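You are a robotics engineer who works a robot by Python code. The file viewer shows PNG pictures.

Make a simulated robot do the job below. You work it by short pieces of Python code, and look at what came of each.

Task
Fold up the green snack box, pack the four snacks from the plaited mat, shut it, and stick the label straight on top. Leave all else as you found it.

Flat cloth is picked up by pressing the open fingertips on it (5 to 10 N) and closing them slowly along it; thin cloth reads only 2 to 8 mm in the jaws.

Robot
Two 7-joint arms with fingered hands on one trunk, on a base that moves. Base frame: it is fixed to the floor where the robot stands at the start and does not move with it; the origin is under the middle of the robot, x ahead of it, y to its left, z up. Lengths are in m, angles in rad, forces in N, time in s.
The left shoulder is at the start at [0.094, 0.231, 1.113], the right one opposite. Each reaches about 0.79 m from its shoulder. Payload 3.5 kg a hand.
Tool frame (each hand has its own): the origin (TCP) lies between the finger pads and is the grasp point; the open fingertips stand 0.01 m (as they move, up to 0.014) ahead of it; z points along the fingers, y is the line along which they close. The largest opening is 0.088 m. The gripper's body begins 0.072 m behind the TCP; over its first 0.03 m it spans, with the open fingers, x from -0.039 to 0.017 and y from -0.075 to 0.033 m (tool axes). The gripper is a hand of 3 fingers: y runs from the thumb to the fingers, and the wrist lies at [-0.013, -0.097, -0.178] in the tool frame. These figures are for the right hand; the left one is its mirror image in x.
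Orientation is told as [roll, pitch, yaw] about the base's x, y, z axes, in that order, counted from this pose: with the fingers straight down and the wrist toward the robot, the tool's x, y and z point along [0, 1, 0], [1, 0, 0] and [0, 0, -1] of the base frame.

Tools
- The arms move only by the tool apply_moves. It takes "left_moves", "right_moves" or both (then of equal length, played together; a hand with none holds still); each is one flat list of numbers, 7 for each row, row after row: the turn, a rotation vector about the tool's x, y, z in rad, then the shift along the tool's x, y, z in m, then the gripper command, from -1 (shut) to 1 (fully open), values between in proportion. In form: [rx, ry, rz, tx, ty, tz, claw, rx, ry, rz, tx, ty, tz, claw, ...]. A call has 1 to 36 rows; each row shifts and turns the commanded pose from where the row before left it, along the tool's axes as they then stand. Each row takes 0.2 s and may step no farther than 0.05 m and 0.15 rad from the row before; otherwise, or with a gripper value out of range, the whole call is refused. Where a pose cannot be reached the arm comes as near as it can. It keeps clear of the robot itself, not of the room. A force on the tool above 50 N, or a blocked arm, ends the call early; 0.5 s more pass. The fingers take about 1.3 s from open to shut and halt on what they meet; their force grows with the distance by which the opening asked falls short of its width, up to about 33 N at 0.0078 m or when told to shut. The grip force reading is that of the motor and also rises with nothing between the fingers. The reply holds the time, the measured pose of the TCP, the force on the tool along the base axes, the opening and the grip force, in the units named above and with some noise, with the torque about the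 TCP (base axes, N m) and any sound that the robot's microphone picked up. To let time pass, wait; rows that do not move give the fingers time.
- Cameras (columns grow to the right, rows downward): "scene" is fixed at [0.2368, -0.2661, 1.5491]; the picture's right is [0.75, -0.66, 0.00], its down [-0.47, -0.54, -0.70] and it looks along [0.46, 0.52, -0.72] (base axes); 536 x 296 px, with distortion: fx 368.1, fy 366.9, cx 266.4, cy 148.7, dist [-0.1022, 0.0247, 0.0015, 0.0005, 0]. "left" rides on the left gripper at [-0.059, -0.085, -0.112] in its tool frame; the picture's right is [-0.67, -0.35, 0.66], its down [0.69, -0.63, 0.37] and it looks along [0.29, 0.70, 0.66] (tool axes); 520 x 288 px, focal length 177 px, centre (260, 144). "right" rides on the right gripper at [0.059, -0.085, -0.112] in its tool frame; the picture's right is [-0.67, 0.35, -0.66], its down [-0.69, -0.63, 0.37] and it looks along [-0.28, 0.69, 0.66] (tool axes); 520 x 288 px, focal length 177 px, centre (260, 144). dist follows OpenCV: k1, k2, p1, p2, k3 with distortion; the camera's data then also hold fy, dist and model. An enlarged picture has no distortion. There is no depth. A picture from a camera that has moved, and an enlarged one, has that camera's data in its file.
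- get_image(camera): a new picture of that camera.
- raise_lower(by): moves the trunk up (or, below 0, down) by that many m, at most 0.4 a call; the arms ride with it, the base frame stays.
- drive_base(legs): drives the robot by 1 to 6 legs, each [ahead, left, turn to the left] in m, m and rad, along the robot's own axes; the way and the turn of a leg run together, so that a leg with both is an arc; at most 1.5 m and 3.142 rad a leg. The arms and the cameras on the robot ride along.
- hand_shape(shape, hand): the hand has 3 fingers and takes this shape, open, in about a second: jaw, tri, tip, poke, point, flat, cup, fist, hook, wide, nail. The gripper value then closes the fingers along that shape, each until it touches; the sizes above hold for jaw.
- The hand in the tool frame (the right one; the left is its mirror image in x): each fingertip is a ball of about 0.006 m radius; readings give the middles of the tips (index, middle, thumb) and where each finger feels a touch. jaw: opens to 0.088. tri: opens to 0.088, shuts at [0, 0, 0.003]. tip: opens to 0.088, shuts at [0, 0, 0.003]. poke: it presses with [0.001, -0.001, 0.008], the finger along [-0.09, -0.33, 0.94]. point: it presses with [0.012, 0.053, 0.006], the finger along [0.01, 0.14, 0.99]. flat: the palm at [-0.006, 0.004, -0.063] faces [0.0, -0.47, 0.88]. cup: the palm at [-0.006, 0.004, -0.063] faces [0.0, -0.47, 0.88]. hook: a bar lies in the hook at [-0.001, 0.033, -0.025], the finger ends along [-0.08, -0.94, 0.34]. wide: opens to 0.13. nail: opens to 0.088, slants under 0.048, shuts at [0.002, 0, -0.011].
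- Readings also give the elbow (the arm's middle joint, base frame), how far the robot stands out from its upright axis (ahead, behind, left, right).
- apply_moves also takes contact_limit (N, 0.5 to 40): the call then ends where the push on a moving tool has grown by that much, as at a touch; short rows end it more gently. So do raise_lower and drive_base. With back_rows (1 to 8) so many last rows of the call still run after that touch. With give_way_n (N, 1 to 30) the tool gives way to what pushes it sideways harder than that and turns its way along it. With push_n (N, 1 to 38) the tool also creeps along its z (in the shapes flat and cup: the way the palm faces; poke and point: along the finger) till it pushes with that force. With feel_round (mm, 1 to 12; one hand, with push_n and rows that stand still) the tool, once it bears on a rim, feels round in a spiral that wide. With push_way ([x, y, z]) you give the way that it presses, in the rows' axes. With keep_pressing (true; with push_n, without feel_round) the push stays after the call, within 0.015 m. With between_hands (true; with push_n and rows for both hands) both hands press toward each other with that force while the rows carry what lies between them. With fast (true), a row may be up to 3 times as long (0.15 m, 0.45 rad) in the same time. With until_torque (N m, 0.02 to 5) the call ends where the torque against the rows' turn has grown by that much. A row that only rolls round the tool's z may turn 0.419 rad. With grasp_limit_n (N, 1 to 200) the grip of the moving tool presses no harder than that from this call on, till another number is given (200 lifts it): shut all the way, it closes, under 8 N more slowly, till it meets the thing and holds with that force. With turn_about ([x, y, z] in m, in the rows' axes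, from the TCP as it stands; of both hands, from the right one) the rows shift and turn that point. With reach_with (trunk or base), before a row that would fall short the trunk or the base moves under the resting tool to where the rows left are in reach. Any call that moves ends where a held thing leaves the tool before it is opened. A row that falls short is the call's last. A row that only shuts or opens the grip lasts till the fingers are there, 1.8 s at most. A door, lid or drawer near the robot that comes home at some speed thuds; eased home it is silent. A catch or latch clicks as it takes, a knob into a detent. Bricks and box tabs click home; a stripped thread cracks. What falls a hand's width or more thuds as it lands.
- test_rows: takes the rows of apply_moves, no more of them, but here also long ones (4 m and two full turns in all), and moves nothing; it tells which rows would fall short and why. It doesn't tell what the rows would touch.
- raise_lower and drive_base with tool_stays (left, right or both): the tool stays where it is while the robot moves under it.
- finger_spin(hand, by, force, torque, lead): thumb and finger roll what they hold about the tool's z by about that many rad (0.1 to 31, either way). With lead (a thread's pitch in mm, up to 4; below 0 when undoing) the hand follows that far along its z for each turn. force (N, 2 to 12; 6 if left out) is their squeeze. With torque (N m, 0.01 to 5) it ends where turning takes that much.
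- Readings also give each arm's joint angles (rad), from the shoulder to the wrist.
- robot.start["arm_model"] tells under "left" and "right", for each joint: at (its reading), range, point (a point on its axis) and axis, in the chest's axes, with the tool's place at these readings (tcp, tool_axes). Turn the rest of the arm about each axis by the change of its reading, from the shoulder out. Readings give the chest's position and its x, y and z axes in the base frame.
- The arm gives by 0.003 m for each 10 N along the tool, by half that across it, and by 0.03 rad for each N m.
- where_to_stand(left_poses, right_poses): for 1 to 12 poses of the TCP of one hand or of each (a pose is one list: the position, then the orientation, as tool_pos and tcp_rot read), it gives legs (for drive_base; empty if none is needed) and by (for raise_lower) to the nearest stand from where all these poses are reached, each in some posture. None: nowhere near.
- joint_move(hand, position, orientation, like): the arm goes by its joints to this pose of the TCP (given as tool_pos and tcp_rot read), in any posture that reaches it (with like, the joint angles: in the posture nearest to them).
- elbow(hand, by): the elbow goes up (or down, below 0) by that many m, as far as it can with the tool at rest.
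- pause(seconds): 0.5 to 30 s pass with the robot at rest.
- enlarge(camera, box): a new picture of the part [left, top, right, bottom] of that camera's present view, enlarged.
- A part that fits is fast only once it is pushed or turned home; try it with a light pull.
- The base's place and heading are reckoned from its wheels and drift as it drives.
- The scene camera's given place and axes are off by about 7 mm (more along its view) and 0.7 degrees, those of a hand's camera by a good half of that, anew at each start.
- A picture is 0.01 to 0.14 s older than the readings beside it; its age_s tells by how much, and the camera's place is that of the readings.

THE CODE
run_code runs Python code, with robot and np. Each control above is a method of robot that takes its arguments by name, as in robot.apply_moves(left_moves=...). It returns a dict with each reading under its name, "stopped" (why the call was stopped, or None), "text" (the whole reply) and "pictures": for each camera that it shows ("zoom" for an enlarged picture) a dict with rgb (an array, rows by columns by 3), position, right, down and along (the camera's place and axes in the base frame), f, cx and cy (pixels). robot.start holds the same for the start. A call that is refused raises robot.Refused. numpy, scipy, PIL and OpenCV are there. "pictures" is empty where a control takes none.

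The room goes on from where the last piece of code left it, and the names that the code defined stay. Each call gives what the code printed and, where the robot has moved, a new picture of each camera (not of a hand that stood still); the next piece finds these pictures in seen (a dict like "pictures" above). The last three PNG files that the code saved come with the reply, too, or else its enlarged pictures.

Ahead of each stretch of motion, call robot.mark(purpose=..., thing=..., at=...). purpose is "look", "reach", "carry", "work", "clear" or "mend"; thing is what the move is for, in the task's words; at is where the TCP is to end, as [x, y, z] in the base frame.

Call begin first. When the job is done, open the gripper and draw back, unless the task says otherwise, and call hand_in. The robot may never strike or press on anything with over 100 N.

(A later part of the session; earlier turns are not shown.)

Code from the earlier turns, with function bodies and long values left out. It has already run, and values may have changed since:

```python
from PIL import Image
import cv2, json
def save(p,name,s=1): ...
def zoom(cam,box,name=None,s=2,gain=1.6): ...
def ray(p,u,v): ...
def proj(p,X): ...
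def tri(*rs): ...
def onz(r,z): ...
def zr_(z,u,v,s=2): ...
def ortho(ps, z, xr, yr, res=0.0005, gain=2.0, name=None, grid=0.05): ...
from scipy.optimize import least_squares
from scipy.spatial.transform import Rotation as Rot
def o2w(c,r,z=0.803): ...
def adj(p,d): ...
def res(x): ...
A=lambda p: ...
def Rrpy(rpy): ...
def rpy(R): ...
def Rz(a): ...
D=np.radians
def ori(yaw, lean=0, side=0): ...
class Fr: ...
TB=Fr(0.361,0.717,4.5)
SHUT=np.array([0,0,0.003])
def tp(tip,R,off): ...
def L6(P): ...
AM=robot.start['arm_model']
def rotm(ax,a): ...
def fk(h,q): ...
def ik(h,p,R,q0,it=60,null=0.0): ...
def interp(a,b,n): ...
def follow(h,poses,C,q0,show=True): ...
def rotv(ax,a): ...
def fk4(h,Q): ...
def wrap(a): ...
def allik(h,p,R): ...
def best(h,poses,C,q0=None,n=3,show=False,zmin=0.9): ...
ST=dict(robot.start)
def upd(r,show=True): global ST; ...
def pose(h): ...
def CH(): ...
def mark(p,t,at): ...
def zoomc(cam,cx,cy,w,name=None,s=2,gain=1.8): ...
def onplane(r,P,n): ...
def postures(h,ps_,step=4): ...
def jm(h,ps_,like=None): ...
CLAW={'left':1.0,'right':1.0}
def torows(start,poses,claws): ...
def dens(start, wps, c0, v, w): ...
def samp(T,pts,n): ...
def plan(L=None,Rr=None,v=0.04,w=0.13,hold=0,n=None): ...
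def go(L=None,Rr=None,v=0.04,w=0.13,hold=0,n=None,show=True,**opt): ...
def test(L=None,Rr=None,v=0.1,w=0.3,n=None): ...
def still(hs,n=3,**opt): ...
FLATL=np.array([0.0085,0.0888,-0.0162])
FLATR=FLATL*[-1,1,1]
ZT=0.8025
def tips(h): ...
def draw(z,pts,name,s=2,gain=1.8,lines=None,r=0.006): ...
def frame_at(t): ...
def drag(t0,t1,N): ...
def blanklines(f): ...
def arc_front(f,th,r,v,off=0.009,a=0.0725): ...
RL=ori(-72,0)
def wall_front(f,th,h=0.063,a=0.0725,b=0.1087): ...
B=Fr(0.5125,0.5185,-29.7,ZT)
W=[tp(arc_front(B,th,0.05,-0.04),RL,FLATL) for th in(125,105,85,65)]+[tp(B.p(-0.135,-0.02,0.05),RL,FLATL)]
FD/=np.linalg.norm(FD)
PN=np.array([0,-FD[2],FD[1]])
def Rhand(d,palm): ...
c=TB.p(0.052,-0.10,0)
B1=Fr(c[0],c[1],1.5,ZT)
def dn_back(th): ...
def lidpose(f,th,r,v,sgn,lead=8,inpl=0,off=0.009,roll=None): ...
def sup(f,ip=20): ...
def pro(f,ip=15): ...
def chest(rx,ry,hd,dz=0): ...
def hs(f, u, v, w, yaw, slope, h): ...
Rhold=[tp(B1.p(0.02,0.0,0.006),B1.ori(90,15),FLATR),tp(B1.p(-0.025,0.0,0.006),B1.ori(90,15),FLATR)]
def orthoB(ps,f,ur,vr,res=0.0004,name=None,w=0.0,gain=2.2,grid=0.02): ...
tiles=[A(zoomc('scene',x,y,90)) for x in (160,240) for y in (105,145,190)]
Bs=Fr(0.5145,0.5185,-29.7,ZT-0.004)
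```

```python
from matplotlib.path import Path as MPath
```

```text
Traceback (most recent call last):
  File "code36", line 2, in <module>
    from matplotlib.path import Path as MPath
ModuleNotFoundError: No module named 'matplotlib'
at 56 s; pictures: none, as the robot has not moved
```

```python
a_,b_=0.0715,0.110
def panels(f,fw=80,bw=0,eFL=0,eFR=0,eBL=0,eBR=0,lid=0,dL=0,dR=0,tuck=0,sL=0,sR=0,rL=0,rR=0,rL1=None,rR1=None):
    out={}; O=np.array([0,0,-0.0015]); U,V,Wz=np.eye(3)
    def fold(d,n,ang): t=D(ang); return d*np.cos(t)+n*np.sin(t), n*np.cos(t)-d*np.sin(t)
    def poly(o,d,e,pts): return f.p(np.array([o+d*p+e*q for p,q in pts]))
    out['base']=poly(O,U,V,[(-a_,-b_),(a_,-b_),(a_,b_),(-a_,b_)])
    ear=[(0,0.0035),(0.062,0.0035),(0.066,0.007),(0.066,0.048),(0.041,0.062),(0,0.064)]
    for nm,sg,ang,h,eL,eR in(('front',-1,fw,0.064,eFL,eFR),('back',1,bw,0.066,eBL,eBR)):
        d,n=fold(sg*U,Wz,ang); o=O+sg*a_*U
        out[nm]=poly(o,d,V,[(0,-0.107),(h,-0.107),(h,0.107),(0,0.107)])
        for s,e,k in((1,eL,'L'),(-1,eR,'R')):
            out['ear'+nm[0].upper()+k]=poly(o+s*0.107*V,fold(s*V,n,e)[0],d,ear)
    o=o+0.066*d; d,n=fold(d,n,lid)
    out['lid']=poly(o,d,V,[(0,-0.099),(0.138,-0.099),(0.138,0.099),(0,0.099)])
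    dust=[(0,0.003),(0.012,0.007),(0.026,0.017),(0.042,0.036),(0.057,0.062),(0.057,0.111),(0,0.131)]
    for s,e,k in((1,dL,'L'),(-1,dR,'R')): out['dust'+k]=poly(o+s*0.099*V,fold(s*V,n,e)[0],d,dust)
    out['tuck']=poly(o+0.138*d,fold(d,n,tuck)[0],V,[(0,-0.094),(0.042,-0.094),(0.055,-0.088),(0.06,-0.075),(0.06,0.075),(0.055,0.088),(0.042,0.094),(0,0.094)])
    for s,sa,ra,r1,k in((1,sL,rL,rL1,'L'),(-1,sR,rR,rR1,'R')):
        d,n=fold(s*V,Wz,sa); o=O+s*b_*V; r1=ra/2 if r1 is None else r1
        out['outer'+k]=poly(o,d,U,[(0,-0.0725),(0.0665,-0.0725),(0.0665,0.0725),(0,0.0725)])
        o=o+0.0665*d; d,n=fold(d,n,r1); o=o+0.0065*d; d,n=fold(d,n,ra-r1)
        out['inner'+k]=poly(o,d,U,[(0,-0.0685),(0.0645,-0.065),(0.068,-0.05),(0.068,0.05),(0.0645,0.065),(0,0.0685)])
    return out
def pdist(P,poly):
    n=np.cross(poly[1]-poly[0],poly[2]-poly[1]); n/=np.linalg.norm(n); A_=poly; E=np.roll(poly,-1,0)-poly
    Q=P[:,None]-A_[None]; t=np.clip((Q*E).sum(2)/(E*E).sum(1),0,1); de=np.linalg.norm(Q-t[...,None]*E,axis=2).min(1)
    ins=(np.cross(E[None],Q)@n>=0).all(1); return np.where(ins,np.abs(Q[:,0]@n),de)
def seg(a,b,r0,r1,n,nm): return [(np.array(a)+(np.array(b)-np.array(a))*t,r0+(r1-r0)*t,nm) for t in np.linspace(0,1,n)]
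def handmodel(h,shape,op=0.088):
    S=[]
    mM,mI=(0.012,0.029,-0.073),(-0.008,0.024,-0.076)
    if shape=='flat':
        S+=seg(mM,(0.009,0.084,-0.021),0.009,0.007,9,'mid')+[(np.array([0.0085,0.0888,-0.0162]),0.0065,'midtip')]
        S+=seg(mI,(-0.0093,0.0786,-0.0181),0.009,0.0065,9,'idx')
        S+=seg((-0.012,-0.03,-0.085),(-0.029,0.002,-0.064),0.016,0.011,4,'thumb')+seg((-0.029,0.002,-0.064),(-0.034,0.0485,-0.04),0.009,0.0065,6,'thumb')
    else:
        t=op/0.088; L=lambda a,b:np.array(a)*(1-t)+np.array(b)*t
        for m,x0,nm in((mM,0.009,'mid'),(mI,-0.005,'idx')):
            pip=np.r_[(m[0]+x0)/2,L((0.031,-0.031),(0.052,-0.038))]; dip=np.r_[x0,L((0.016,-0.01),(0.054,-0.012))]; tip=np.r_[x0,L((0.006,0.003),(0.05,0.003))]
            S+=seg(m,pip,0.009,0.008,5,nm)+seg(pip,dip,0.008,0.007,4,nm)+seg(dip,tip,0.007,0.0065,3,nm+'tip')
        mc=np.r_[0,L((-0.026,-0.046),(-0.034,-0.048))]; ip=np.r_[0,L((-0.017,-0.017),(-0.042,-0.019))]; tip=np.r_[0,L((-0.007,0.003),(-0.05,0.001))]
        S+=seg((-0.003,-0.028,-0.08),mc,0.016,0.011,4,'thumb')+seg(mc,ip,0.009,0.008,4,'thumb')+seg(ip,tip,0.007,0.0065,3,'thumbtip')
    for x0,x1 in((-0.002,-0.005),(0.025,0.013)): S+=seg((x0,-0.033,-0.102),(x1,0.018,-0.081),0.014,0.012,6,'palm')
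    ax=np.array([0,0.602,0.799]); e2=np.array([0,0.799,-0.602]); Wr=np.array([0.013,-0.097,-0.178])
    for t in np.arange(10)/10*2*np.pi:
        for s_ in(0.083,0.06): S.append((Wr+ax*s_+0.028*(np.cos(t)*np.array([1,0,0])+np.sin(t)*e2),0.012,'cuff'))
    S+=[(Wr,0.047,'wrist'),(Wr+0.03*ax,0.04,'wrist'),(np.array([-0.062,-0.092,-0.118]),0.022,'cam')]
    P=np.array([s[0] for s in S]); 
    if h=='right': P=P*[-1,1,1]
    return P,np.array([s[1] for s in S]),[s[2] for s in S]
def clear(h,shape,ps_,pan,op=0.088,lim=0.006,skip=()):
    P,r,nm=handmodel(h,shape,op); Pw=ps_[0]+P@ps_[1].T; res={}
    ds={k:pdist(Pw,v)-r-0.0015 for k,v in pan.items() if k not in skip}
    T=TB.inv(Pw); dd=np.stack([np.maximum(0,-T[:,0]),np.maximum(0,T[:,1]),np.maximum(0,T[:,2]+0.003)],1); ds['table']=np.linalg.norm(dd,axis=1)-r
    for k,d in ds.items():
        for i in np.where(d<lim)[0]: res[(nm[i],k)]=min(res.get((nm[i],k),1),d[i])
    return ' '.join('%s-%s:%.0f'%(a,b,v*1000) for (a,b),v in sorted(res.items(),key=lambda x:x[1]))
for th,ps_ in zip((0,0,30,70,105,138),sup(B1)): print(th,clear('left','flat',ps_,panels(B1,bw=th)))
for lean in(5,12):
  for u in(-0.015,-0.022):
    print(lean,u,clear('right','flat',tp(B1.p(u,-0.055,0.006),B1.ori(90,lean),FLATR),panels(B1,bw=138,lid=4),lim=0.012,skip=('base',)))
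def earpose(f,wall,side,psi,th=80,r=0.052,w=0.02,off=0.008):
    sg=-1 if wall=='F' else 1; s=1 if side=='L' else -1; t=D(th); U,V,Wz=np.eye(3)
    d=sg*U*np.cos(t)+Wz*np.sin(t); n=Wz*np.cos(t)-sg*U*np.sin(t); p=D(psi)
    e=s*V*np.cos(p)+n*np.sin(p); m=n*np.cos(p)-s*V*np.sin(p)
    return np.array([sg*a_,s*0.107,-0.0015])+d*w+e*r-m*off
EB=[hs(B1,*earpose(B1,'B','L',p),y,22,'left') for p,y in((0,-115),(45,-112),(90,-100),(135,-85))]
EF=[hs(B1,*earpose(B1,'F','L',p),y,22,'left') for p,y in((0,-55),(45,-62),(90,-75),(135,-95))]
SW=[tp(B1.p(0,0.23,-0.012),B1.ori(-90,20),[0,0.05,0.003]),tp(B1.p(0,0.12,0.06),B1.ori(-90,10),[0,0.05,0.003]),tp(B1.p(0,0.07,0.08),B1.ori(-90,0),[0,0.05,0.003]),tp(B1.p(0,0.107,0.02),B1.ori(-90,0),SHUT)]
for st in [(0.044,0.614,-8.5,0),(0.044,0.614,-8.5,0.04),(0.07,0.7,-18,0.11),(0.05,0.7,-15,0.06),(0.03,0.68,-10,0.0)]:
    C=chest(*st); print(st,[round(float(best(h,P,C,n=2)[0]),1) for h,P in(('left',sup(B1)),('left',EB),('left',EF),('left',SW),('right',Rhold))])
```

```text
0 
0 idx-dustL:-6 mid-dustL:-1 midtip-dustL:-0
30 thumb-dustL:-6 idx-dustL:-5 idx-lid:-5 mid-dustL:-1 mid-lid:-0 midtip-lid:0
70 thumb-dustL:-7 idx-lid:-4 idx-dustL:-4 mid-dustL:0 mid-lid:1 midtip-lid:1 palm-earBL:3 mid-earBL:4 mid-back:6
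105 palm-earBL:-10 thumb-dustL:-8 idx-lid:-3 idx-dustL:-2 thumb-lid:-1 mid-earBL:0 idx-back:1 mid-back:1 midtip-back:2 idx-earBL:3
138 cuff-innerL:-13 palm-earBL:-10 thumb-dustL:-7 idx-lid:-3 idx-dustL:-2 wrist-innerL:-2 thumb-lid:-1 idx-back:-1 idx-earBL:1 mid-earBL:1 mid-back:2 palm-innerL:2 midtip-back:3
5 -0.015 palm-dustR:-13 mid-dustR:-1 midtip-table:3 idx-table:4 mid-table:6 mid-lid:9 idx-dustR:9 thumb-front:11 thumb-earFR:12
5 -0.022 palm-dustR:-10 midtip-table:3 mid-dustR:3 idx-table:4 thumb-front:4 thumb-earFR:5 mid-table:6
12 -0.015 palm-dustR:-3 idx-table:2 midtip-table:3 mid-dustR:5 mid-table:6 thumb-front:10 thumb-earFR:11
12 -0.022 palm-dustR:-1 idx-table:2 midtip-table:3 thumb-front:3 thumb-earFR:4 mid-table:6 mid-dustR:10
(0.044, 0.614, -8.5, 0) [1.0, 0.5, 23.7, 2.4, 0.0]
(0.044, 0.614, -8.5, 0.04) [1.1, 0.5, 1.8, 1.2, 0.0]
(0.07, 0.7, -18, 0.11) [0.8, 0.5, 0.6, 1.1, 0.0]
(0.05, 0.7, -15, 0.06) [0.7, 0.6, 2.7, 1.6, 0.0]
(0.03, 0.68, -10, 0.0) [0.7, 0.6, 999.0, 2.2, 0.0]
at 56 s; pictures: none, as the robot has not moved
```

```python
def sup(f): return [(0,lidpose(f,0,0.125,0.175,1,6,18,0.022,0)),(0,lidpose(f,0,0.125,0.126,1,6,18,0.02,0)),(0,lidpose(f,0,0.125,0.126,1,6,18,0.010,0)),(12,lidpose(f,12,0.125,0.12,1,8,18,0.009,5)),(30,lidpose(f,30,0.11,0.08,1,12,15,0.009,15)),(60,lidpose(f,60,0.09,0.07,1,15,5,0.009,35)),(85,lidpose(f,85,0.056,0.065,1,18,-5,0.009,58)),(110,lidpose(f,110,0.054,0.065,1,20,-8,0.009,80)),(138,lidpose(f,138,0.053,0.065,1,22,-10,0.009,100))]
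for th,ps_ in sup(B1): print(th,clear('left','flat',ps_,panels(B1,bw=th),lim=0.005))
C=chest(0.07,0.7,-18,0.11)
best('left',[p for _,p in sup(B1)],C,show=True,n=2)
pin0=(B.p(-0.0786,-0.05,0.038),B.ori(0,0)); pin1=(B1.p(-0.0786,-0.05,0.038),B1.ori(0,0))
best('right',[pose('right'),pin0,pin1,Rhold[0]],C,ST['right_joint angles'],show=True,n=3)
hd=ST['robot x, y, heading']; print(hd)
```

```text
0 
0 
0 idx-dustL:-4 midtip-dustL:1 mid-dustL:1
12 idx-dustL:-2 midtip-dustL:-0 mid-dustL:0
30 midtip-lid:0 mid-lid:1 idx-lid:1 idx-dustL:3 mid-dustL:4
60 midtip-lid:1 mid-lid:2
85 midtip-back:2 mid-back:3 midtip-lid:5
110 midtip-back:2 mid-back:4
138 midtip-back:3 mid-back:5
left [ 0.81  0.71 -2.25  0.68  0.68  2.19  2.72] [0.41 1.01 1.02] 0.29
left [ 0.88  0.68 -2.25  0.8   0.76  2.06  2.7 ] [0.42 0.99 1.03] 0.3
left [ 0.91  0.72 -2.25  0.88  0.76  2.04  2.68] [0.43 1.   1.04] 0.32
left [ 0.85  0.76 -2.05  0.87  0.57  2.06  2.62] [0.42 1.01 1.04] 0.38
left [ 0.82  0.71 -1.85  0.83  0.29  2.11  2.51] [0.42 1.   1.03] 0.49
left [ 0.93  0.84 -1.85  1.02 -0.01  2.01  2.32] [0.44 1.01 1.07] 0.68
left [ 1.    0.97 -1.85  1.27 -0.11  1.6   2.24] [0.45 1.04 1.11] 0.72
left [ 1.05  1.11 -1.85  1.58 -0.08  1.15  2.13] [0.44 1.07 1.14] 0.72
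left [ 1.03  1.22 -1.85  1.86  0.06  0.65  1.93] [0.43 1.09 1.16] 0.45
right [ 0.57  0.2  -0.35  1.42  1.23 -1.54 -0.25] [0.18 0.38 0.95] 0.6
right [ 0.12 -0.07 -0.55  2.01  0.15 -1.93  1.28] [0.07 0.48 0.9 ] 0.34
right [-0.17 -0.03 -0.65  2.25  0.25 -1.72  0.66] [-0.01  0.5   0.91] 0.26
right [ 0.48  0.12 -0.25  1.26  1.76 -1.94 -0.92] [0.16 0.4  0.94] 0.52
[0.0442, 0.6144, -0.148]
at 56 s; pictures: none, as the robot has not moved
```

```python
def best(h,poses,C,q0=None,n=3,show=False,zmin=0.9,w0=3.0):
    rg=np.array(AM[h]['range']); seq=[poses[0]]
    for a,b in zip(poses,poses[1:]): seq+=interp(a,b,n)
    cost=None; hist=[]
    for p,R in seq:
        Q,E=allik(h,C[1].T@(p-C[0]),C[1].T@R)
        if not len(Q): 
            if show: print('unreachable',len(hist)/n)
            return 999,None
        Ew=C[0]+E@C[1].T
        mg=np.minimum(Q-rg[:,0],rg[:,1]-Q).min(1); mg=np.minimum(mg,np.abs(Q[:,5])*0.7)
        c=np.maximum(0,0.4-mg)**2/0.16+50*np.maximum(0,0.17-np.abs(E[:,1]))*(E[:,0]<0.22)+30*np.maximum(0,zmin-Ew[:,2])*(TB.inv(Ew)[:,0]>-0.08)*(TB.inv(Ew)[:,1]<0.08)
        if cost is None: cost=c+(0 if q0 is None else w0*((Q-q0)**2).sum(1)); bk=None
        else:
            T=cost[:,None]+((Qp[:,None]-Q[None])**2).sum(2); bk=T.argmin(0); cost=T.min(0)+c
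        hist.append((Q,Ew,bk,mg)); Qp=Q
    i=cost.argmin(); tot=cost[i]; path=[]
    for Q,Ew,bk,mg in hist[::-1]:
        path.append((Q[i],Ew[i],mg[i])); i=bk[i] if bk is not None else i
    path=path[::-1]
    if show:
        print('cost %.1f'%tot)
        for q,e,g in path[::n]: print(h,np.round(q,2),np.round(e,2),round(g,2))
    return tot,path
midL=hs(B1,0.08,0.24,0.10,-70,10,'left')
startL=tp([0.40,0.72,0.92],ori(-80),FLATL)
best('left',[startL,midL]+[p for _,p in sup(B1)]+EB,C,ST['left_joint angles'],show=True,n=3);
```

```text
unreachable 0.0
at 56 s; pictures: none, as the robot has not moved
```

```python
startL=tp([0.52,0.78,0.90],ori(-85),FLATL); midL=hs(B1,0.15,0.22,0.06,-75,10,'left')
best('left',[startL,midL]+[p for _,p in sup(B1)]+EB,C,ST['left_joint angles'],show=True,n=3);
```

```text
cost 24.8
left [ 0.07  0.91 -0.05  2.01  1.85 -1.56 -0.32] [0.28 1.13 1.02] 0.5
left [ 0.83  1.38 -1.85  1.55  0.31  1.26  1.56] [0.38 1.14 1.16] 0.72
left [ 0.81  0.71 -2.25  0.68  0.68  2.19  2.72] [0.41 1.01 1.02] 0.29
left [ 0.88  0.68 -2.25  0.8   0.76  2.06  2.7 ] [0.42 0.99 1.03] 0.3
left [ 0.91  0.72 -2.25  0.88  0.76  2.04  2.68] [0.43 1.   1.04] 0.32
left [ 0.85  0.76 -2.05  0.87  0.57  2.06  2.62] [0.42 1.01 1.04] 0.38
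left [ 0.82  0.71 -1.85  0.83  0.29  2.11  2.51] [0.42 1.   1.03] 0.49
left [ 0.93  0.84 -1.85  1.02 -0.01  2.01  2.32] [0.44 1.01 1.07] 0.68
left [ 1.    0.97 -1.85  1.27 -0.11  1.6   2.24] [0.45 1.04 1.11] 0.72
left [ 1.05  1.11 -1.85  1.58 -0.08  1.15  2.13] [0.44 1.07 1.14] 0.72
left [ 1.03  1.22 -1.85  1.86  0.06  0.65  1.93] [0.43 1.09 1.16] 0.45
left [ 1.12  1.1  -2.05  1.29 -0.33  1.46  1.77] [0.45 1.06 1.15] 0.52
left [ 1.12  1.2  -2.05  1.54 -0.24  1.22  1.83] [0.43 1.08 1.17] 0.52
left [ 1.08  1.25 -2.05  1.81  0.13  0.85  1.78] [0.42 1.1  1.17] 0.52
left [ 0.91  1.23 -1.85  1.98  0.66  0.52  1.51] [0.41 1.11 1.14] 0.36
at 56 s; pictures: none, as the robot has not moved
```

```python
def pro(f): return [(0,lidpose(f,0,0.135,0.18,-1,0,10,0.024,10)),(0,lidpose(f,0,0.135,0.126,-1,5,10,0.022,10)),(0,lidpose(f,0,0.135,0.126,-1,5,10,0.011,10)),(12,lidpose(f,12,0.135,0.122,-1,10,8,0.009,25)),(30,lidpose(f,30,0.12,0.085,-1,18,0,0.009,42)),(60,lidpose(f,60,0.09,0.082,-1,20,-10,0.009,70)),(85,lidpose(f,85,0.058,0.08,-1,22,-18,0.009,92)),(110,lidpose(f,110,0.056,0.08,-1,24,-18,0.009,115)),(138,lidpose(f,138,0.055,0.08,-1,26,-18,0.009,140))]
for th,ps_ in pro(B1): print(th,clear('left','flat',ps_,panels(B1,bw=th),lim=0.008))
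for st in[(0.07,0.7,-18,0.11),(0.07,0.74,-22,0.11)]:
    best('left',[startL]+[p for _,p in pro(B1)],chest(*st),ST['left_joint angles'],show=True,n=2);
best('left',[startL]+EB+EF,C,ST['left_joint angles'],show=True,n=2);
```

```text
0 
0 
0 mid-dustL:1 midtip-dustL:2
12 midtip-dustL:-0 mid-dustL:0
30 midtip-lid:0 mid-lid:1 mid-dustL:4
60 midtip-lid:1 mid-lid:3 mid-dustL:6
85 midtip-back:2 mid-back:4 midtip-lid:4 mid-lid:4
110 midtip-back:2 mid-back:4 midtip-lid:6 mid-lid:6
138 midtip-back:3 mid-back:5 midtip-lid:7 mid-lid:7
unreachable 1.0
unreachable 2.0
cost 7.2
left [ 0.07  0.77  0.05  2.01  1.85 -1.76 -0.27] [0.27 1.11 0.99] 0.5
left [ 0.25  0.68 -0.15  1.27  2.63 -2.21  0.59] [0.31 1.06 0.98] 0.23
left [ 0.08  0.62 -0.05  1.52  2.54 -2.14  0.67] [0.26 1.07 0.96] 0.33
left [-0.1   0.43  0.05  1.79  2.26 -1.94  0.74] [0.19 1.05 0.93] 0.6
left [-0.2   0.23  0.05  1.94  1.92 -1.69  0.76] [0.14 1.   0.92] 0.57
left [-0.96 -0.11  0.05  2.24  1.78 -1.33  0.28] [-0.07  0.93  1.02] 0.19
left [-0.76  0.09  0.05  2.22  1.78 -1.3   0.46] [-0.03  0.99  0.98] 0.29
left [-0.53  0.18  0.05  2.15  1.84 -1.51  0.63] [0.04 1.01 0.95] 0.36
left [-0.27  0.47 -0.15  2.01  2.02 -1.53  0.63] [0.14 1.07 0.94] 0.5
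at 56 s; pictures: none, as the robot has not moved
```

```python
def posts(h,ps_,C,step=3,sign=None):
    Q,E=allik(h,C[1].T@(ps_[0]-C[0]),C[1].T@ps_[1]); rg=np.array(AM[h]['range'])
    if sign: k=np.sign(Q[:,5])==sign; Q=Q[k];E=E[k]
    for i in np.argsort(Q[:,2])[::step]: print('  ',np.round(Q[i],2),np.round(C[0]+C[1]@E[i],2),round(np.minimum(Q[i]-rg[:,0],rg[:,1]-Q[i]).min(),2))
for i in(2,5,8): print(sup(B1)[i][0]); posts('left',sup(B1)[i][1],C,5,-1)
def pro(f,ip=28): return [(0,lidpose(f,0,0.13,0.18,-1,-8,ip,0.024,10)),(0,lidpose(f,0,0.13,0.126,-1,-8,ip,0.024,10)),(0,lidpose(f,0,0.13,0.126,-1,-8,ip,0.013,10)),(12,lidpose(f,12,0.13,0.122,-1,0,ip-3,0.009,25)),(30,lidpose(f,30,0.12,0.095,-1,12,ip-10,0.009,45)),(60,lidpose(f,60,0.09,0.085,-1,18,0,0.009,70)),(85,lidpose(f,85,0.058,0.08,-1,22,-15,0.009,92)),(110,lidpose(f,110,0.056,0.08,-1,24,-18,0.009,115)),(138,lidpose(f,138,0.055,0.08,-1,26,-18,0.009,140))]
for th,ps_ in pro(B1): print(th,clear('left','flat',ps_,panels(B1,bw=th),lim=0.008))
for st in[(0.07,0.7,-18,0.11),(0.07,0.74,-22,0.08)]:
    best('left',[startL]+[p for _,p in pro(B1)],chest(*st),ST['left_joint angles'],show=True,n=2);
```

```text
0
   [ 0.99  0.63 -2.55  0.87 -0.62 -2.25  1.03] [0.44 0.97 1.05] 0.02
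   [ 0.8   0.78 -1.95  0.88 -1.35 -1.87  0.85] [0.41 1.02 1.04] 0.62
   [ 0.6   0.81 -1.45  0.89 -1.85 -1.65  0.85] [0.38 1.04 1.01] 0.85
   [ 0.38  0.71 -0.85  0.88 -2.46 -1.49  1.01] [0.34 1.05 0.98] 0.4
   [ 0.27  0.23  0.35  0.87  2.65 -1.75  1.61] [0.28 0.96 0.92] 0.21
   [ 0.45  0.    1.05  0.88  2.24 -2.2   1.92] [0.3  0.89 0.93] 0.4
   [ 0.68 -0.05  1.65  0.89  2.03 -2.67  2.16] [0.34 0.86 0.95] 0.2
60
   [ 1.19  0.65 -2.55  1.01 -1.   -2.45  0.6 ] [0.47 0.95 1.1 ] 0.02
   [ 0.97  0.82 -1.95  1.02 -1.71 -2.06  0.51] [0.44 1.01 1.08] 0.62
   [ 0.7   0.84 -1.35  1.02 -2.25 -1.87  0.64] [0.4  1.04 1.04] 0.61
   [ 0.49  0.74 -0.85  1.01 -2.66 -1.84  0.85] [0.37 1.04 1.  ] 0.2
138
   [ 1.5   0.95 -2.55  1.84 -1.88 -0.97 -1.38] [0.48 0.99 1.21] 0.02
   [ 1.18  1.18 -2.05  1.85 -2.51 -0.69 -1.06] [0.44 1.07 1.17] 0.36
   [ 0.38  1.13 -0.95  1.85  2.59 -0.81 -0.02] [0.34 1.13 1.07] 0.27
   [ 0.09  0.84 -0.45  1.84  2.25 -1.21  0.39] [0.27 1.11 0.99] 0.61
   [-0.02  0.3   0.05  1.83  2.11 -1.96  0.77] [0.2  1.   0.91] 0.68
0 
0 
0 mid-dustL:-2 midtip-dustL:4 idx-dustL:6
12 mid-dustL:-2 midtip-dustL:-0 idx-dustL:7
30 midtip-lid:0 mid-dustL:1 mid-lid:1 midtip-dustL:1 thumb-table:8
60 midtip-lid:1 mid-lid:2 mid-dustL:5
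85 midtip-back:2 mid-back:4 midtip-lid:4 mid-lid:4
110 midtip-back:2 mid-back:4 midtip-lid:6 mid-lid:6
138 midtip-back:3 mid-back:5 midtip-lid:7 mid-lid:7
cost 7.3
left [ 0.07  0.77  0.05  2.01  1.85 -1.76 -0.27] [0.27 1.11 0.99] 0.5
left [ 0.16  0.16  0.55  1.14  1.85 -1.42 -1.52] [0.24 0.96 0.91] 0.56
left [ 0.19  0.04  0.55  1.2   1.71 -1.36 -1.51] [0.24 0.92 0.91] 0.44
left [ 0.18  0.03  0.55  1.25  1.69 -1.37 -1.46] [0.24 0.92 0.91] 0.43
left [ 0.31  0.    0.75  1.06  1.9  -1.58 -1.83] [0.27 0.9  0.91] 0.4
left [ 0.51  0.14  0.75  0.59  2.25 -1.91 -2.27] [0.34 0.91 0.95] 0.54
left [ 0.53  0.19  0.55  0.79  2.35 -2.21 -2.31] [0.35 0.92 0.95] 0.51
left [ 0.43  0.13  0.45  1.24  2.17 -2.28 -2.32] [0.32 0.91 0.93] 0.54
left [ 0.3   0.01  0.45  1.65  2.03 -2.31 -2.47] [0.27 0.9  0.92] 0.42
left [ 0.12 -0.17  0.45  1.97  1.85 -2.26 -2.86] [0.2  0.87 0.91] 0.14
cost 6.5
left [ 0.05  0.89  0.05  2.16  1.84 -1.65 -0.12] [0.31 1.16 0.98] 0.35
left [ 0.04  0.15  0.45  1.42  1.82 -1.27 -1.39] [0.23 1.   0.88] 0.55
left [ 0.09  0.02  0.45  1.46  1.66 -1.24 -1.37] [0.22 0.96 0.87] 0.42
left [ 0.08  0.02  0.45  1.5   1.65 -1.26 -1.32] [0.22 0.96 0.87] 0.42
left [ 0.17 -0.    0.55  1.35  1.93 -1.37 -1.75] [0.24 0.94 0.87] 0.4
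left [ 0.34  0.07  0.55  1.04  2.32 -1.67 -2.18] [0.3  0.94 0.89] 0.47
left [ 0.39  0.22  0.35  1.14  2.41 -1.92 -2.29] [0.33 0.96 0.9 ] 0.45
left [ 0.36  0.18  0.35  1.46  2.17 -2.09 -2.26] [0.32 0.96 0.89] 0.58
left [ 0.25  0.08  0.35  1.82  1.99 -2.11 -2.41] [0.28 0.94 0.88] 0.48
left [ 0.09 -0.12  0.35  2.12  1.78 -2.12 -2.78] [0.21 0.91 0.87] 0.22
at 56 s; pictures: none, as the robot has not moved
```

```python
pin0=(B.p(-0.0786,-0.05,0.038),B.ori(0,0))
hov=(pin0[0]+[0,0,0.05],pin0[1],0.0)
Lw=[tp([0.40,0.66,0.92],ori(-72),FLATL),tp([0.54,0.80,0.91],ori(-62),FLATL)]
Rw=[(pose('right')[0]+[-0.01,0,0.045],B.ori(70),-0.4),(B.p(-0.03,-0.03,0.09),B.ori(40),-0.2),hov]
test(Lw,Rw)
mark('reach','front wall of the box',hov[0])
go(Lw,Rw)
upd(robot.drive_base(legs=[[0.006,0.089,-0.166]],tool_stays='right')); print(ST['robot x, y, heading'])
```

```text
every row is in reach
left fingertips at the last pose, as now bent (base frame): [[0.521, 0.797, 0.912], [0.543, 0.799, 0.907], [0.485, 0.815, 0.931]]
right fingertips at the last pose, as now bent (base frame): [[0.436, 0.51, 0.88], [0.429, 0.497, 0.88], [0.403, 0.523, 0.88]]
t=59.8 stopped=None
 left p=[0.4932 0.8738 0.8911] rpy=[ -0.2  -0.2 -62.2] F=[0.1, 0.4, -0.1] M=[0.01, -0.02, 0.02] op=0.0805 g=0.0 q=[ 0.12  0.88  0.    1.91  1.75 -1.54 -0.19]
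 right p=[0.4194 0.5137 0.8834] rpy=[  0.   -0.1 -29.8] F=[-0.5, -0.4, 0.8] M=[-0.02, 0.02, 0.01] op=0.043 g=0.1 q=[ 0.33 -0.01 -0.7   2.01  0.45 -2.41  1.88]
  left joints allow a turn about the tool's z of: [4.014, -2.618]
  right joints allow a turn about the tool's z of: [0.175, -5.934]
t=62.6 stopped=None
 left p=[0.5576 0.8799 0.8899] rpy=[ -0.2  -0.3 -72.1] F=[-0.6, 0.2, 1.0] M=[-0.01, -0.04, -0.03] op=0.0805 g=0.0 q=[ 0.12  0.88  0.    1.9   1.75 -1.54 -0.19]
 right p=[0.4191 0.5124 0.8832] rpy=[  0.3  -0.3 -30. ] F=[1.1, 0.5, 0.4] M=[0.02, 0.0, 0.02] op=0.0431 g=0.1 q=[ 0.34  0.16 -0.69  2.11  0.58 -2.29  1.74]
[0.0712, 0.6999, -0.324]
at 63 s; pictures: scene, right, left
```

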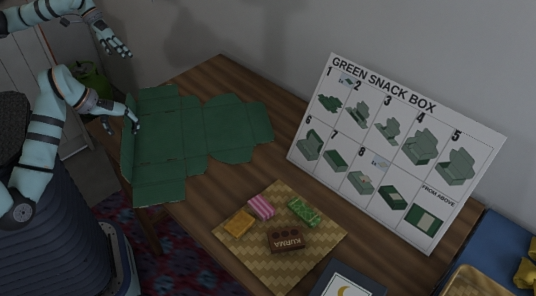

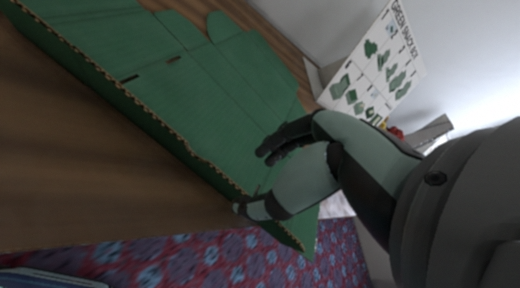

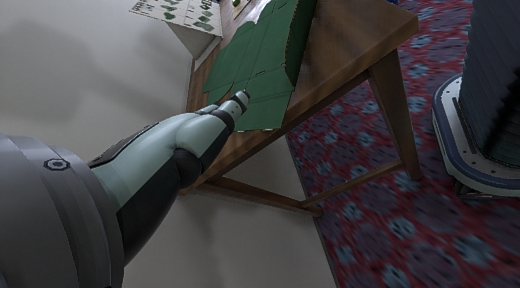

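```python
def pl(pan,keys=None): return [np.vstack([v,v[:1]]) for k,v in pan.items() if keys is None or k in keys]
def tablelines(): return [TB.p([[0.55,0,-0.003],[0,0,-0.003],[0,-0.6,-0.003]])]
def view(cam,name,pan,box=None,pts=(),gain=2.2,extra=()):
    z=zoomc(cam,*box) if box else robot.get_image(camera=cam)['pictures'][cam]
    if cam=='scene': z=A(z)
    ls=[]
    for l in pl(pan)+list(extra):
        for p,q in zip(l,l[1:]):
            s=p+(q-p)*np.linspace(0,1,12)[:,None]; s=s[(s-z['position'])@z['along']>0.02]
            if len(s)>1: ls.append(s)
    draw(z,list(pts),name,lines=ls,gain=gain); return z
view('right','a.png',panels(B),extra=tablelines()); view('left','b.png',panels(B),(300,80,280),extra=tablelines())
pin1=(B1.p(-0.0786,-0.05,0.038),B1.ori(0,0))
test(None,[pin0,pin1]);
```

```text
every row is in reach
right fingertips at the last pose, as now bent (base frame): [[0.371, 0.575, 0.838], [0.371, 0.561, 0.838], [0.315, 0.569, 0.838]]
at 63 s; pictures: scene, a.png, b.png
```

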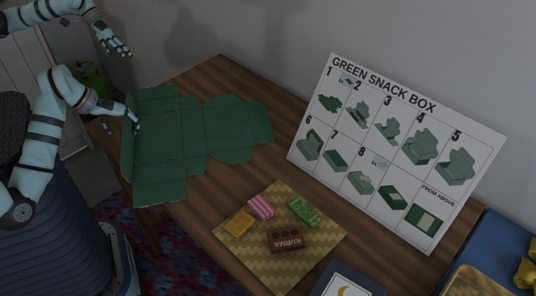

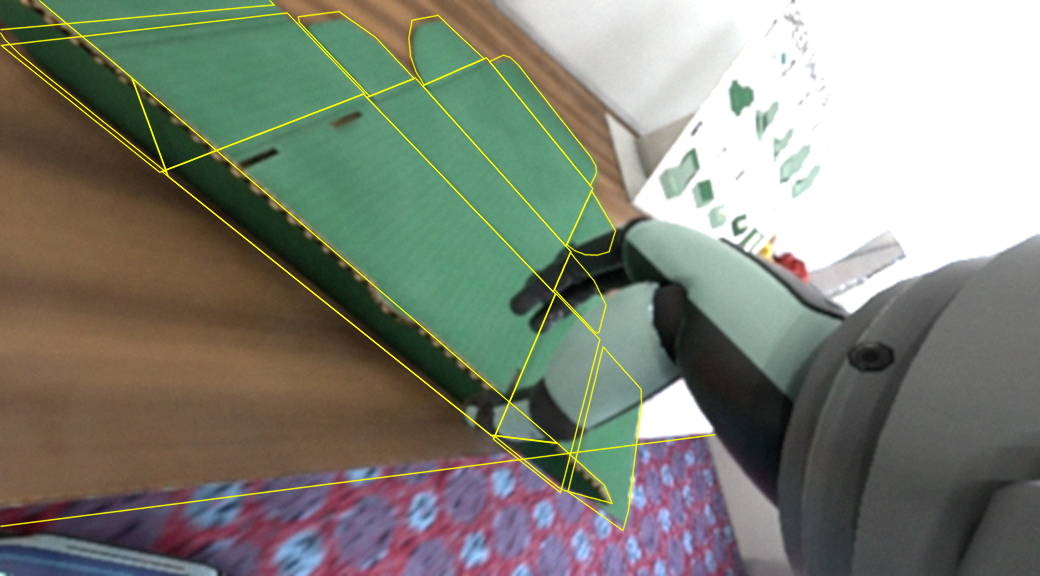

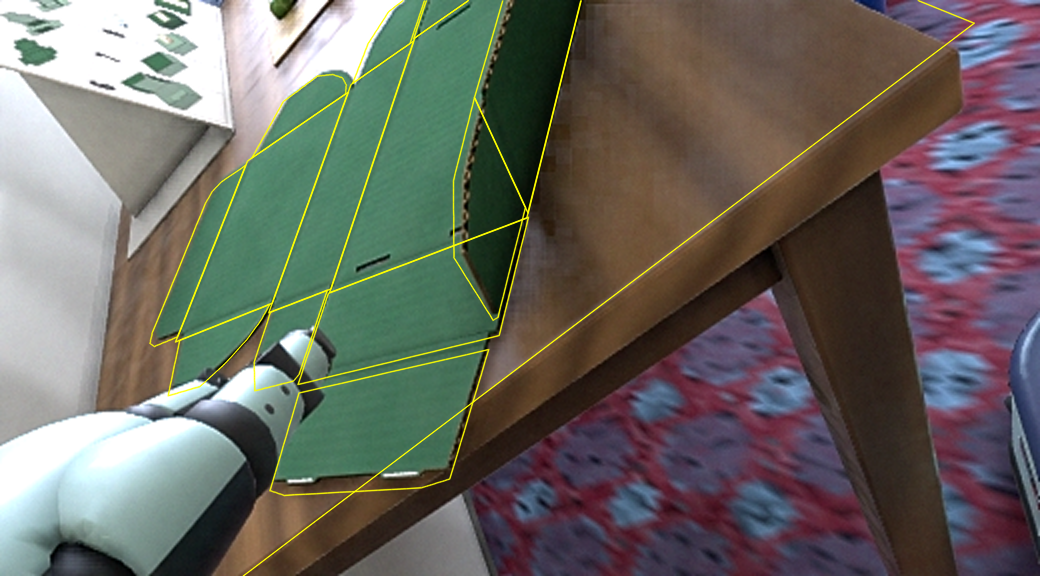

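```python
zR=robot.get_image(camera='right')['pictures']['right']; zL=zoomc('left',300,80,280)
for uv in((0,503),(250,478),(480,456),(690,438)): print('front',TB.inv(onz(zr_(zR,*uv),ZT-0.004)))
for uv in((955,52),(700,245),(300,545),(890,15)): print('left',TB.inv(onz(zr_(zL,*uv),ZT-0.004)))
orthoB([seen['left'],zL],TB,(-0.05,0.35),(-0.2,0.1),name='a.png',w=-0.003,res=0.0005)
orthoB([zR],TB,(-0.05,0.25),(-0.45,0.05),name='b.png',w=-0.003,res=0.0005);
```

```text
front [ 0.0062 -0.0739 -0.004 ]
front [ 0.0058 -0.1357 -0.004 ]
front [ 0.0045 -0.2511 -0.004 ]
front [-0.0007 -0.5351 -0.004 ]
left [ 0.0083  0.0045 -0.004 ]
left [ 0.0944  0.0056 -0.004 ]
left [ 0.3136  0.0067 -0.004 ]
left [ 0.0063 -0.03   -0.004 ]
at 63 s; pictures: a.png, b.png
```

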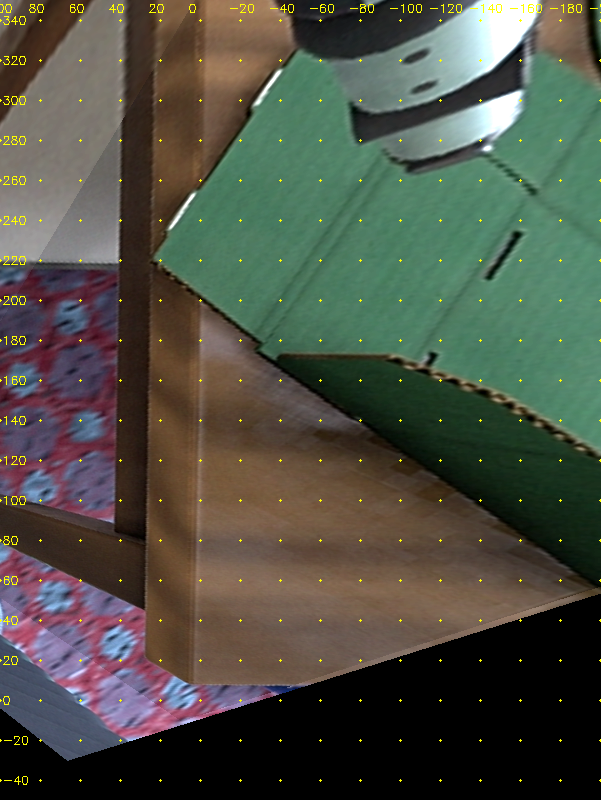

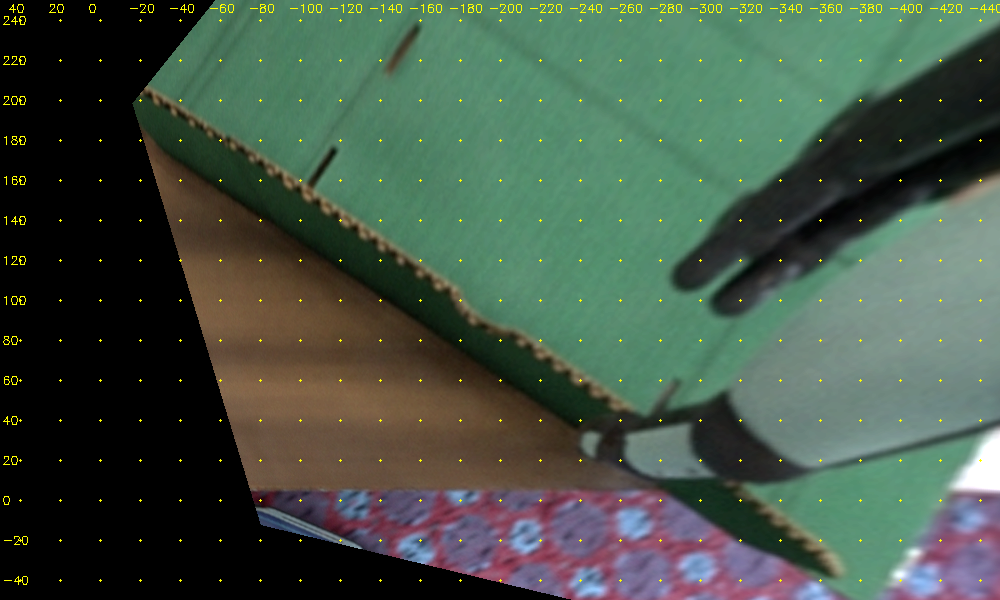

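```python
o=TB.p(0.007,0.004,0); TB=Fr(o[0],o[1],4.3,ZT)
c=TB.p(0.054,-0.10,0); B1=Fr(c[0],c[1],1.3,ZT); print(c)
pin0=(B.p(-0.0805,-0.05,0.038),B.ori(0,8))
mark('reach','front wall of the box',pin0[0])
go(None,[pin0+(-0.3,)],v=0.02,show=False)
r=upd(robot.apply_moves(right_moves=[0,0,0,0,0,0,-1],grasp_limit_n=20)); CLAW['right']=-1
print(ST['right_fingertips'])
view('right','a.png',panels(B,fw=80),(250,150,300));
```

```text
[0.429  0.6259 0.8025]
t=65.2 stopped=None
 left p=[0.5574 0.8794 0.8901] rpy=[ -0.2  -0.3 -72.1] F=[0.3, -0.4, -0.5] M=[0.02, 0.04, 0.01] op=0.0805 g=0.1 q=[ 0.12  0.88  0.    1.9   1.75 -1.54 -0.19]
 right p=[0.4158 0.5145 0.8409] rpy=[  0.   -7.9 -29.8] F=[-0.3, -0.9, 0.4] M=[-0.02, -0.02, 0.05] op=0.0 g=19.7 q=[ 0.33  0.29 -0.89  2.05  0.33 -2.04  1.82]
  left_mean force: [-0.17, -0.05, 0.1]
  right_mean force: [0.08, 0.1, -0.04]
  right_touch: [[0.0035, 0.0004, 0.0041], [-0.0103, 0.0001, 0.0046], [-0.0007, -0.003, 0.0021]]
  right joints allow a turn about the tool's z of: [0.524, -5.934]
[[0.0028, 0.0026, 0.0037], [-0.0092, 0.0035, 0.0035], [-0.001, -0.0062, 0.0025]]
at 65 s; pictures: scene, right, a.png
```

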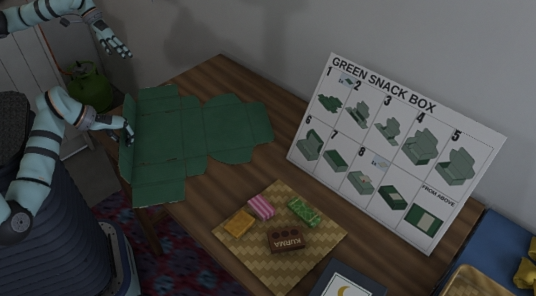

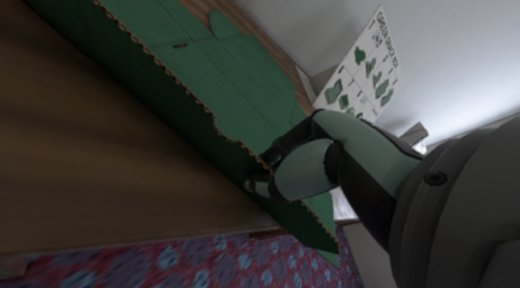

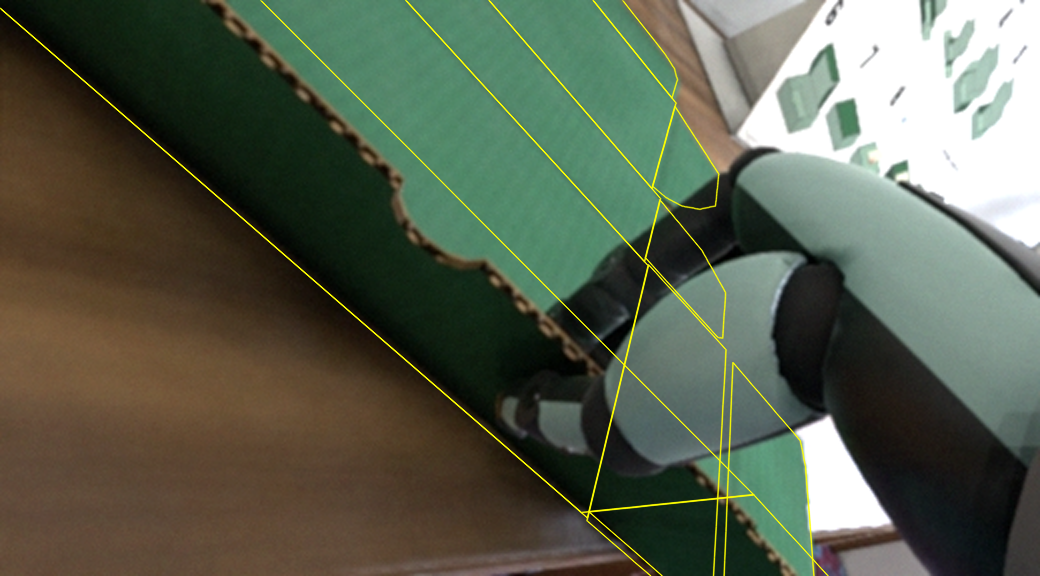

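```python
def carry(h,f0,f1,N,lift=0.002):
    P,R=pose(h); pu=f0.inv(P); W=[]
    for i in range(1,N+1):
        t=i/N; s=t*t*(3-2*t)*0.6+0.4*t; o=f0.o+(f1.o-f0.o)*s; f=Fr(o[0],o[1],f0.yaw+(f1.yaw-f0.yaw)*s,o[2])
        W.append((f.p(pu)+[0,0,lift*min(1,4*t,4*(1-t))],Rz(D(f.yaw-f0.yaw))@R))
    return W
W=carry('right',B,B1,14); kw={'right_moves':torows(pose('right'),W,[-1]*14)}
print(robot.test_rows(**kw)['text'])
mark('carry','green snack box',W[-1][0])
upd(robot.apply_moves(**kw))
view('right','a.png',panels(B1,fw=74),extra=tablelines()); view('left','b.png',panels(B1,fw=74),(320,110,400),extra=tablelines());
```

```text
every row is in reach
right fingertips at the last pose, as now bent (base frame): [[0.353, 0.578, 0.839], [0.354, 0.565, 0.839], [0.344, 0.574, 0.838]]
t=68.6 stopped=None
 left p=[0.5572 0.8791 0.8896] rpy=[ -0.2  -0.3 -72.1] F=[0.0, 0.2, 0.0] M=[0.0, 0.03, 0.01] op=0.0805 g=0.1 q=[ 0.12  0.88  0.    1.9   1.75 -1.54 -0.19]
 right p=[0.35  0.575 0.841] rpy=[ 0.2 -7.8  1. ] F=[0.0, 0.7, -0.1] M=[-0.03, -0.06, -0.04] op=0.0 g=19.4 q=[ 0.39  0.53 -1.17  2.28  0.35 -1.75  1.59]
  right_touch: [[0.0058, 0.0008, 0.0046], [-0.0086, -0.0013, 0.0034], [-0.0004, -0.0031, 0.0026]]
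  right joints allow a turn about the tool's z of: [1.047, -1.571]
at 69 s; pictures: scene, right, a.png, b.png
```

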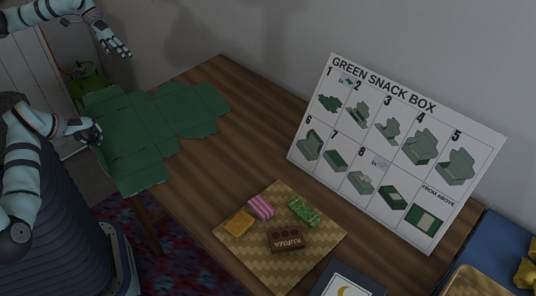

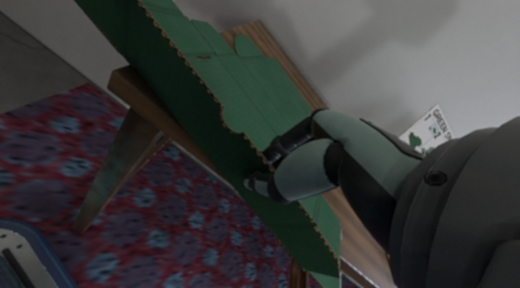

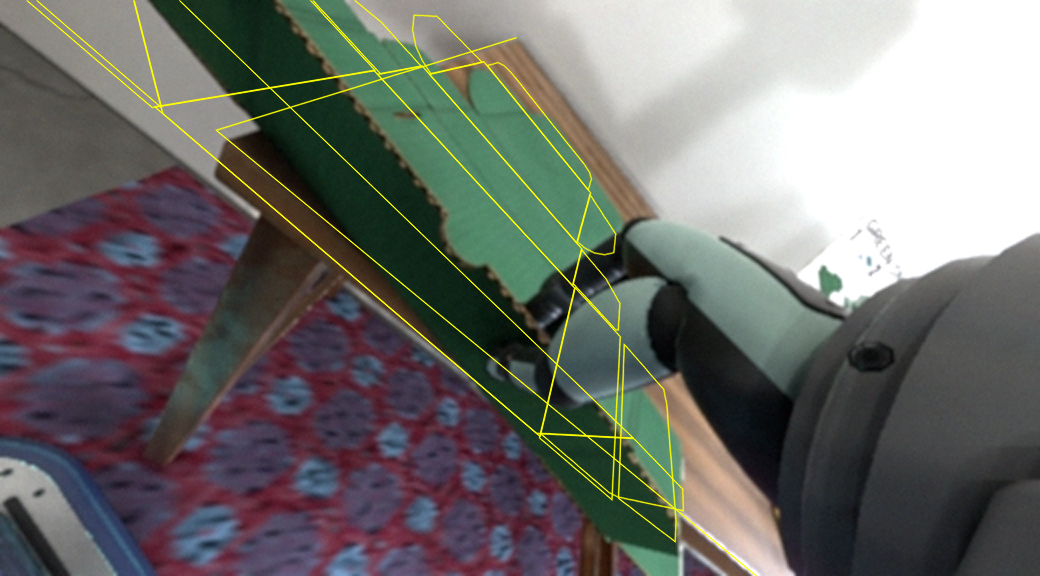

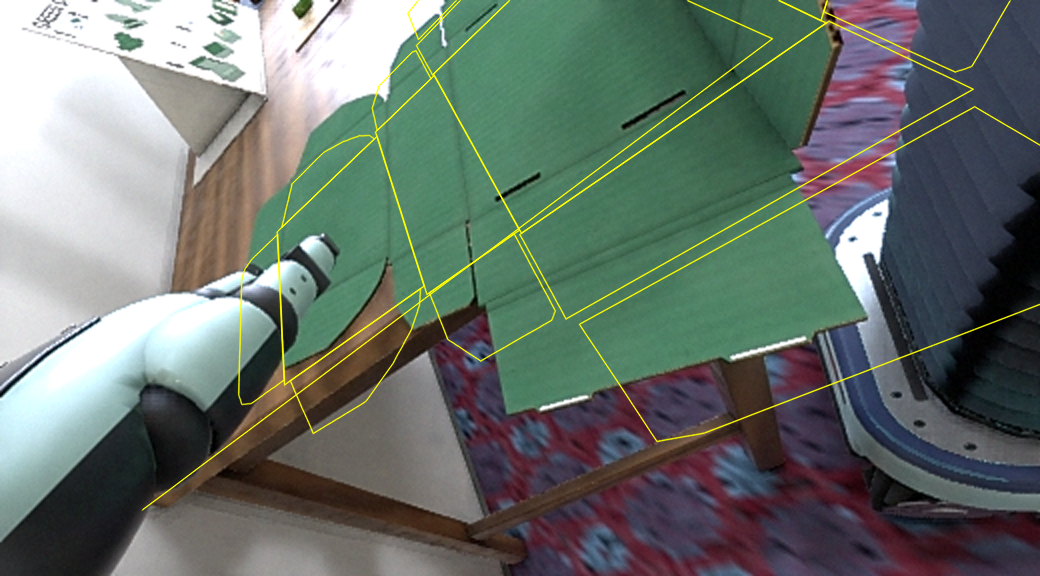

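```python
def fitframe(obs,f0):
    # obs: (picture, (u,v) in 2x display px, point in box frame)
    def res(x):
        f=Fr(x[0],x[1],x[2],ZT); return np.concatenate([(onz(zr_(z,*uv),ZT+p[2])-f.p(p))[:2] for z,uv,p in obs])
    s=least_squares(res,[f0.o[0],f0.o[1],f0.yaw],x_scale=[.01,.01,2]); print('fit',s.x,np.round(s.fun*1000,1))
    return Fr(s.x[0],s.x[1],s.x[2],ZT)
zL=zoomc('left',320,110,400)
B=fitframe([(zL,(654,110),(-0.0375,0.1037,0)),(zL,(518,187),(0.0375,0.1037,0)),(zL,(481,16),(0.0375,-0.1037,0)),(zL,(469,222),(0.0735,0.108,0))],B1)
tiles=[A(zoomc('scene',x,y,110)) for x in (110,190) for y in (100,145,190)]
orthoB([A(seen['scene'])]+tiles,Fr(TB.o[0],TB.o[1],TB.yaw,ZT-0.004),(-0.1,0.45),(-0.45,0.2),res=0.0006,name='a.png',grid=0.05)
print(TB.inv(B.o))
view('right','b.png',panels(B,fw=74),extra=tablelines());
```

```text
fit [  0.4327   0.6114 -10.2531] [ 2.4 -1.4 -0.2 -1.6  0.1  2.7 -2.3  0.2]
[ 0.0566 -0.1147  0.    ]
at 69 s; pictures: a.png, b.png
```

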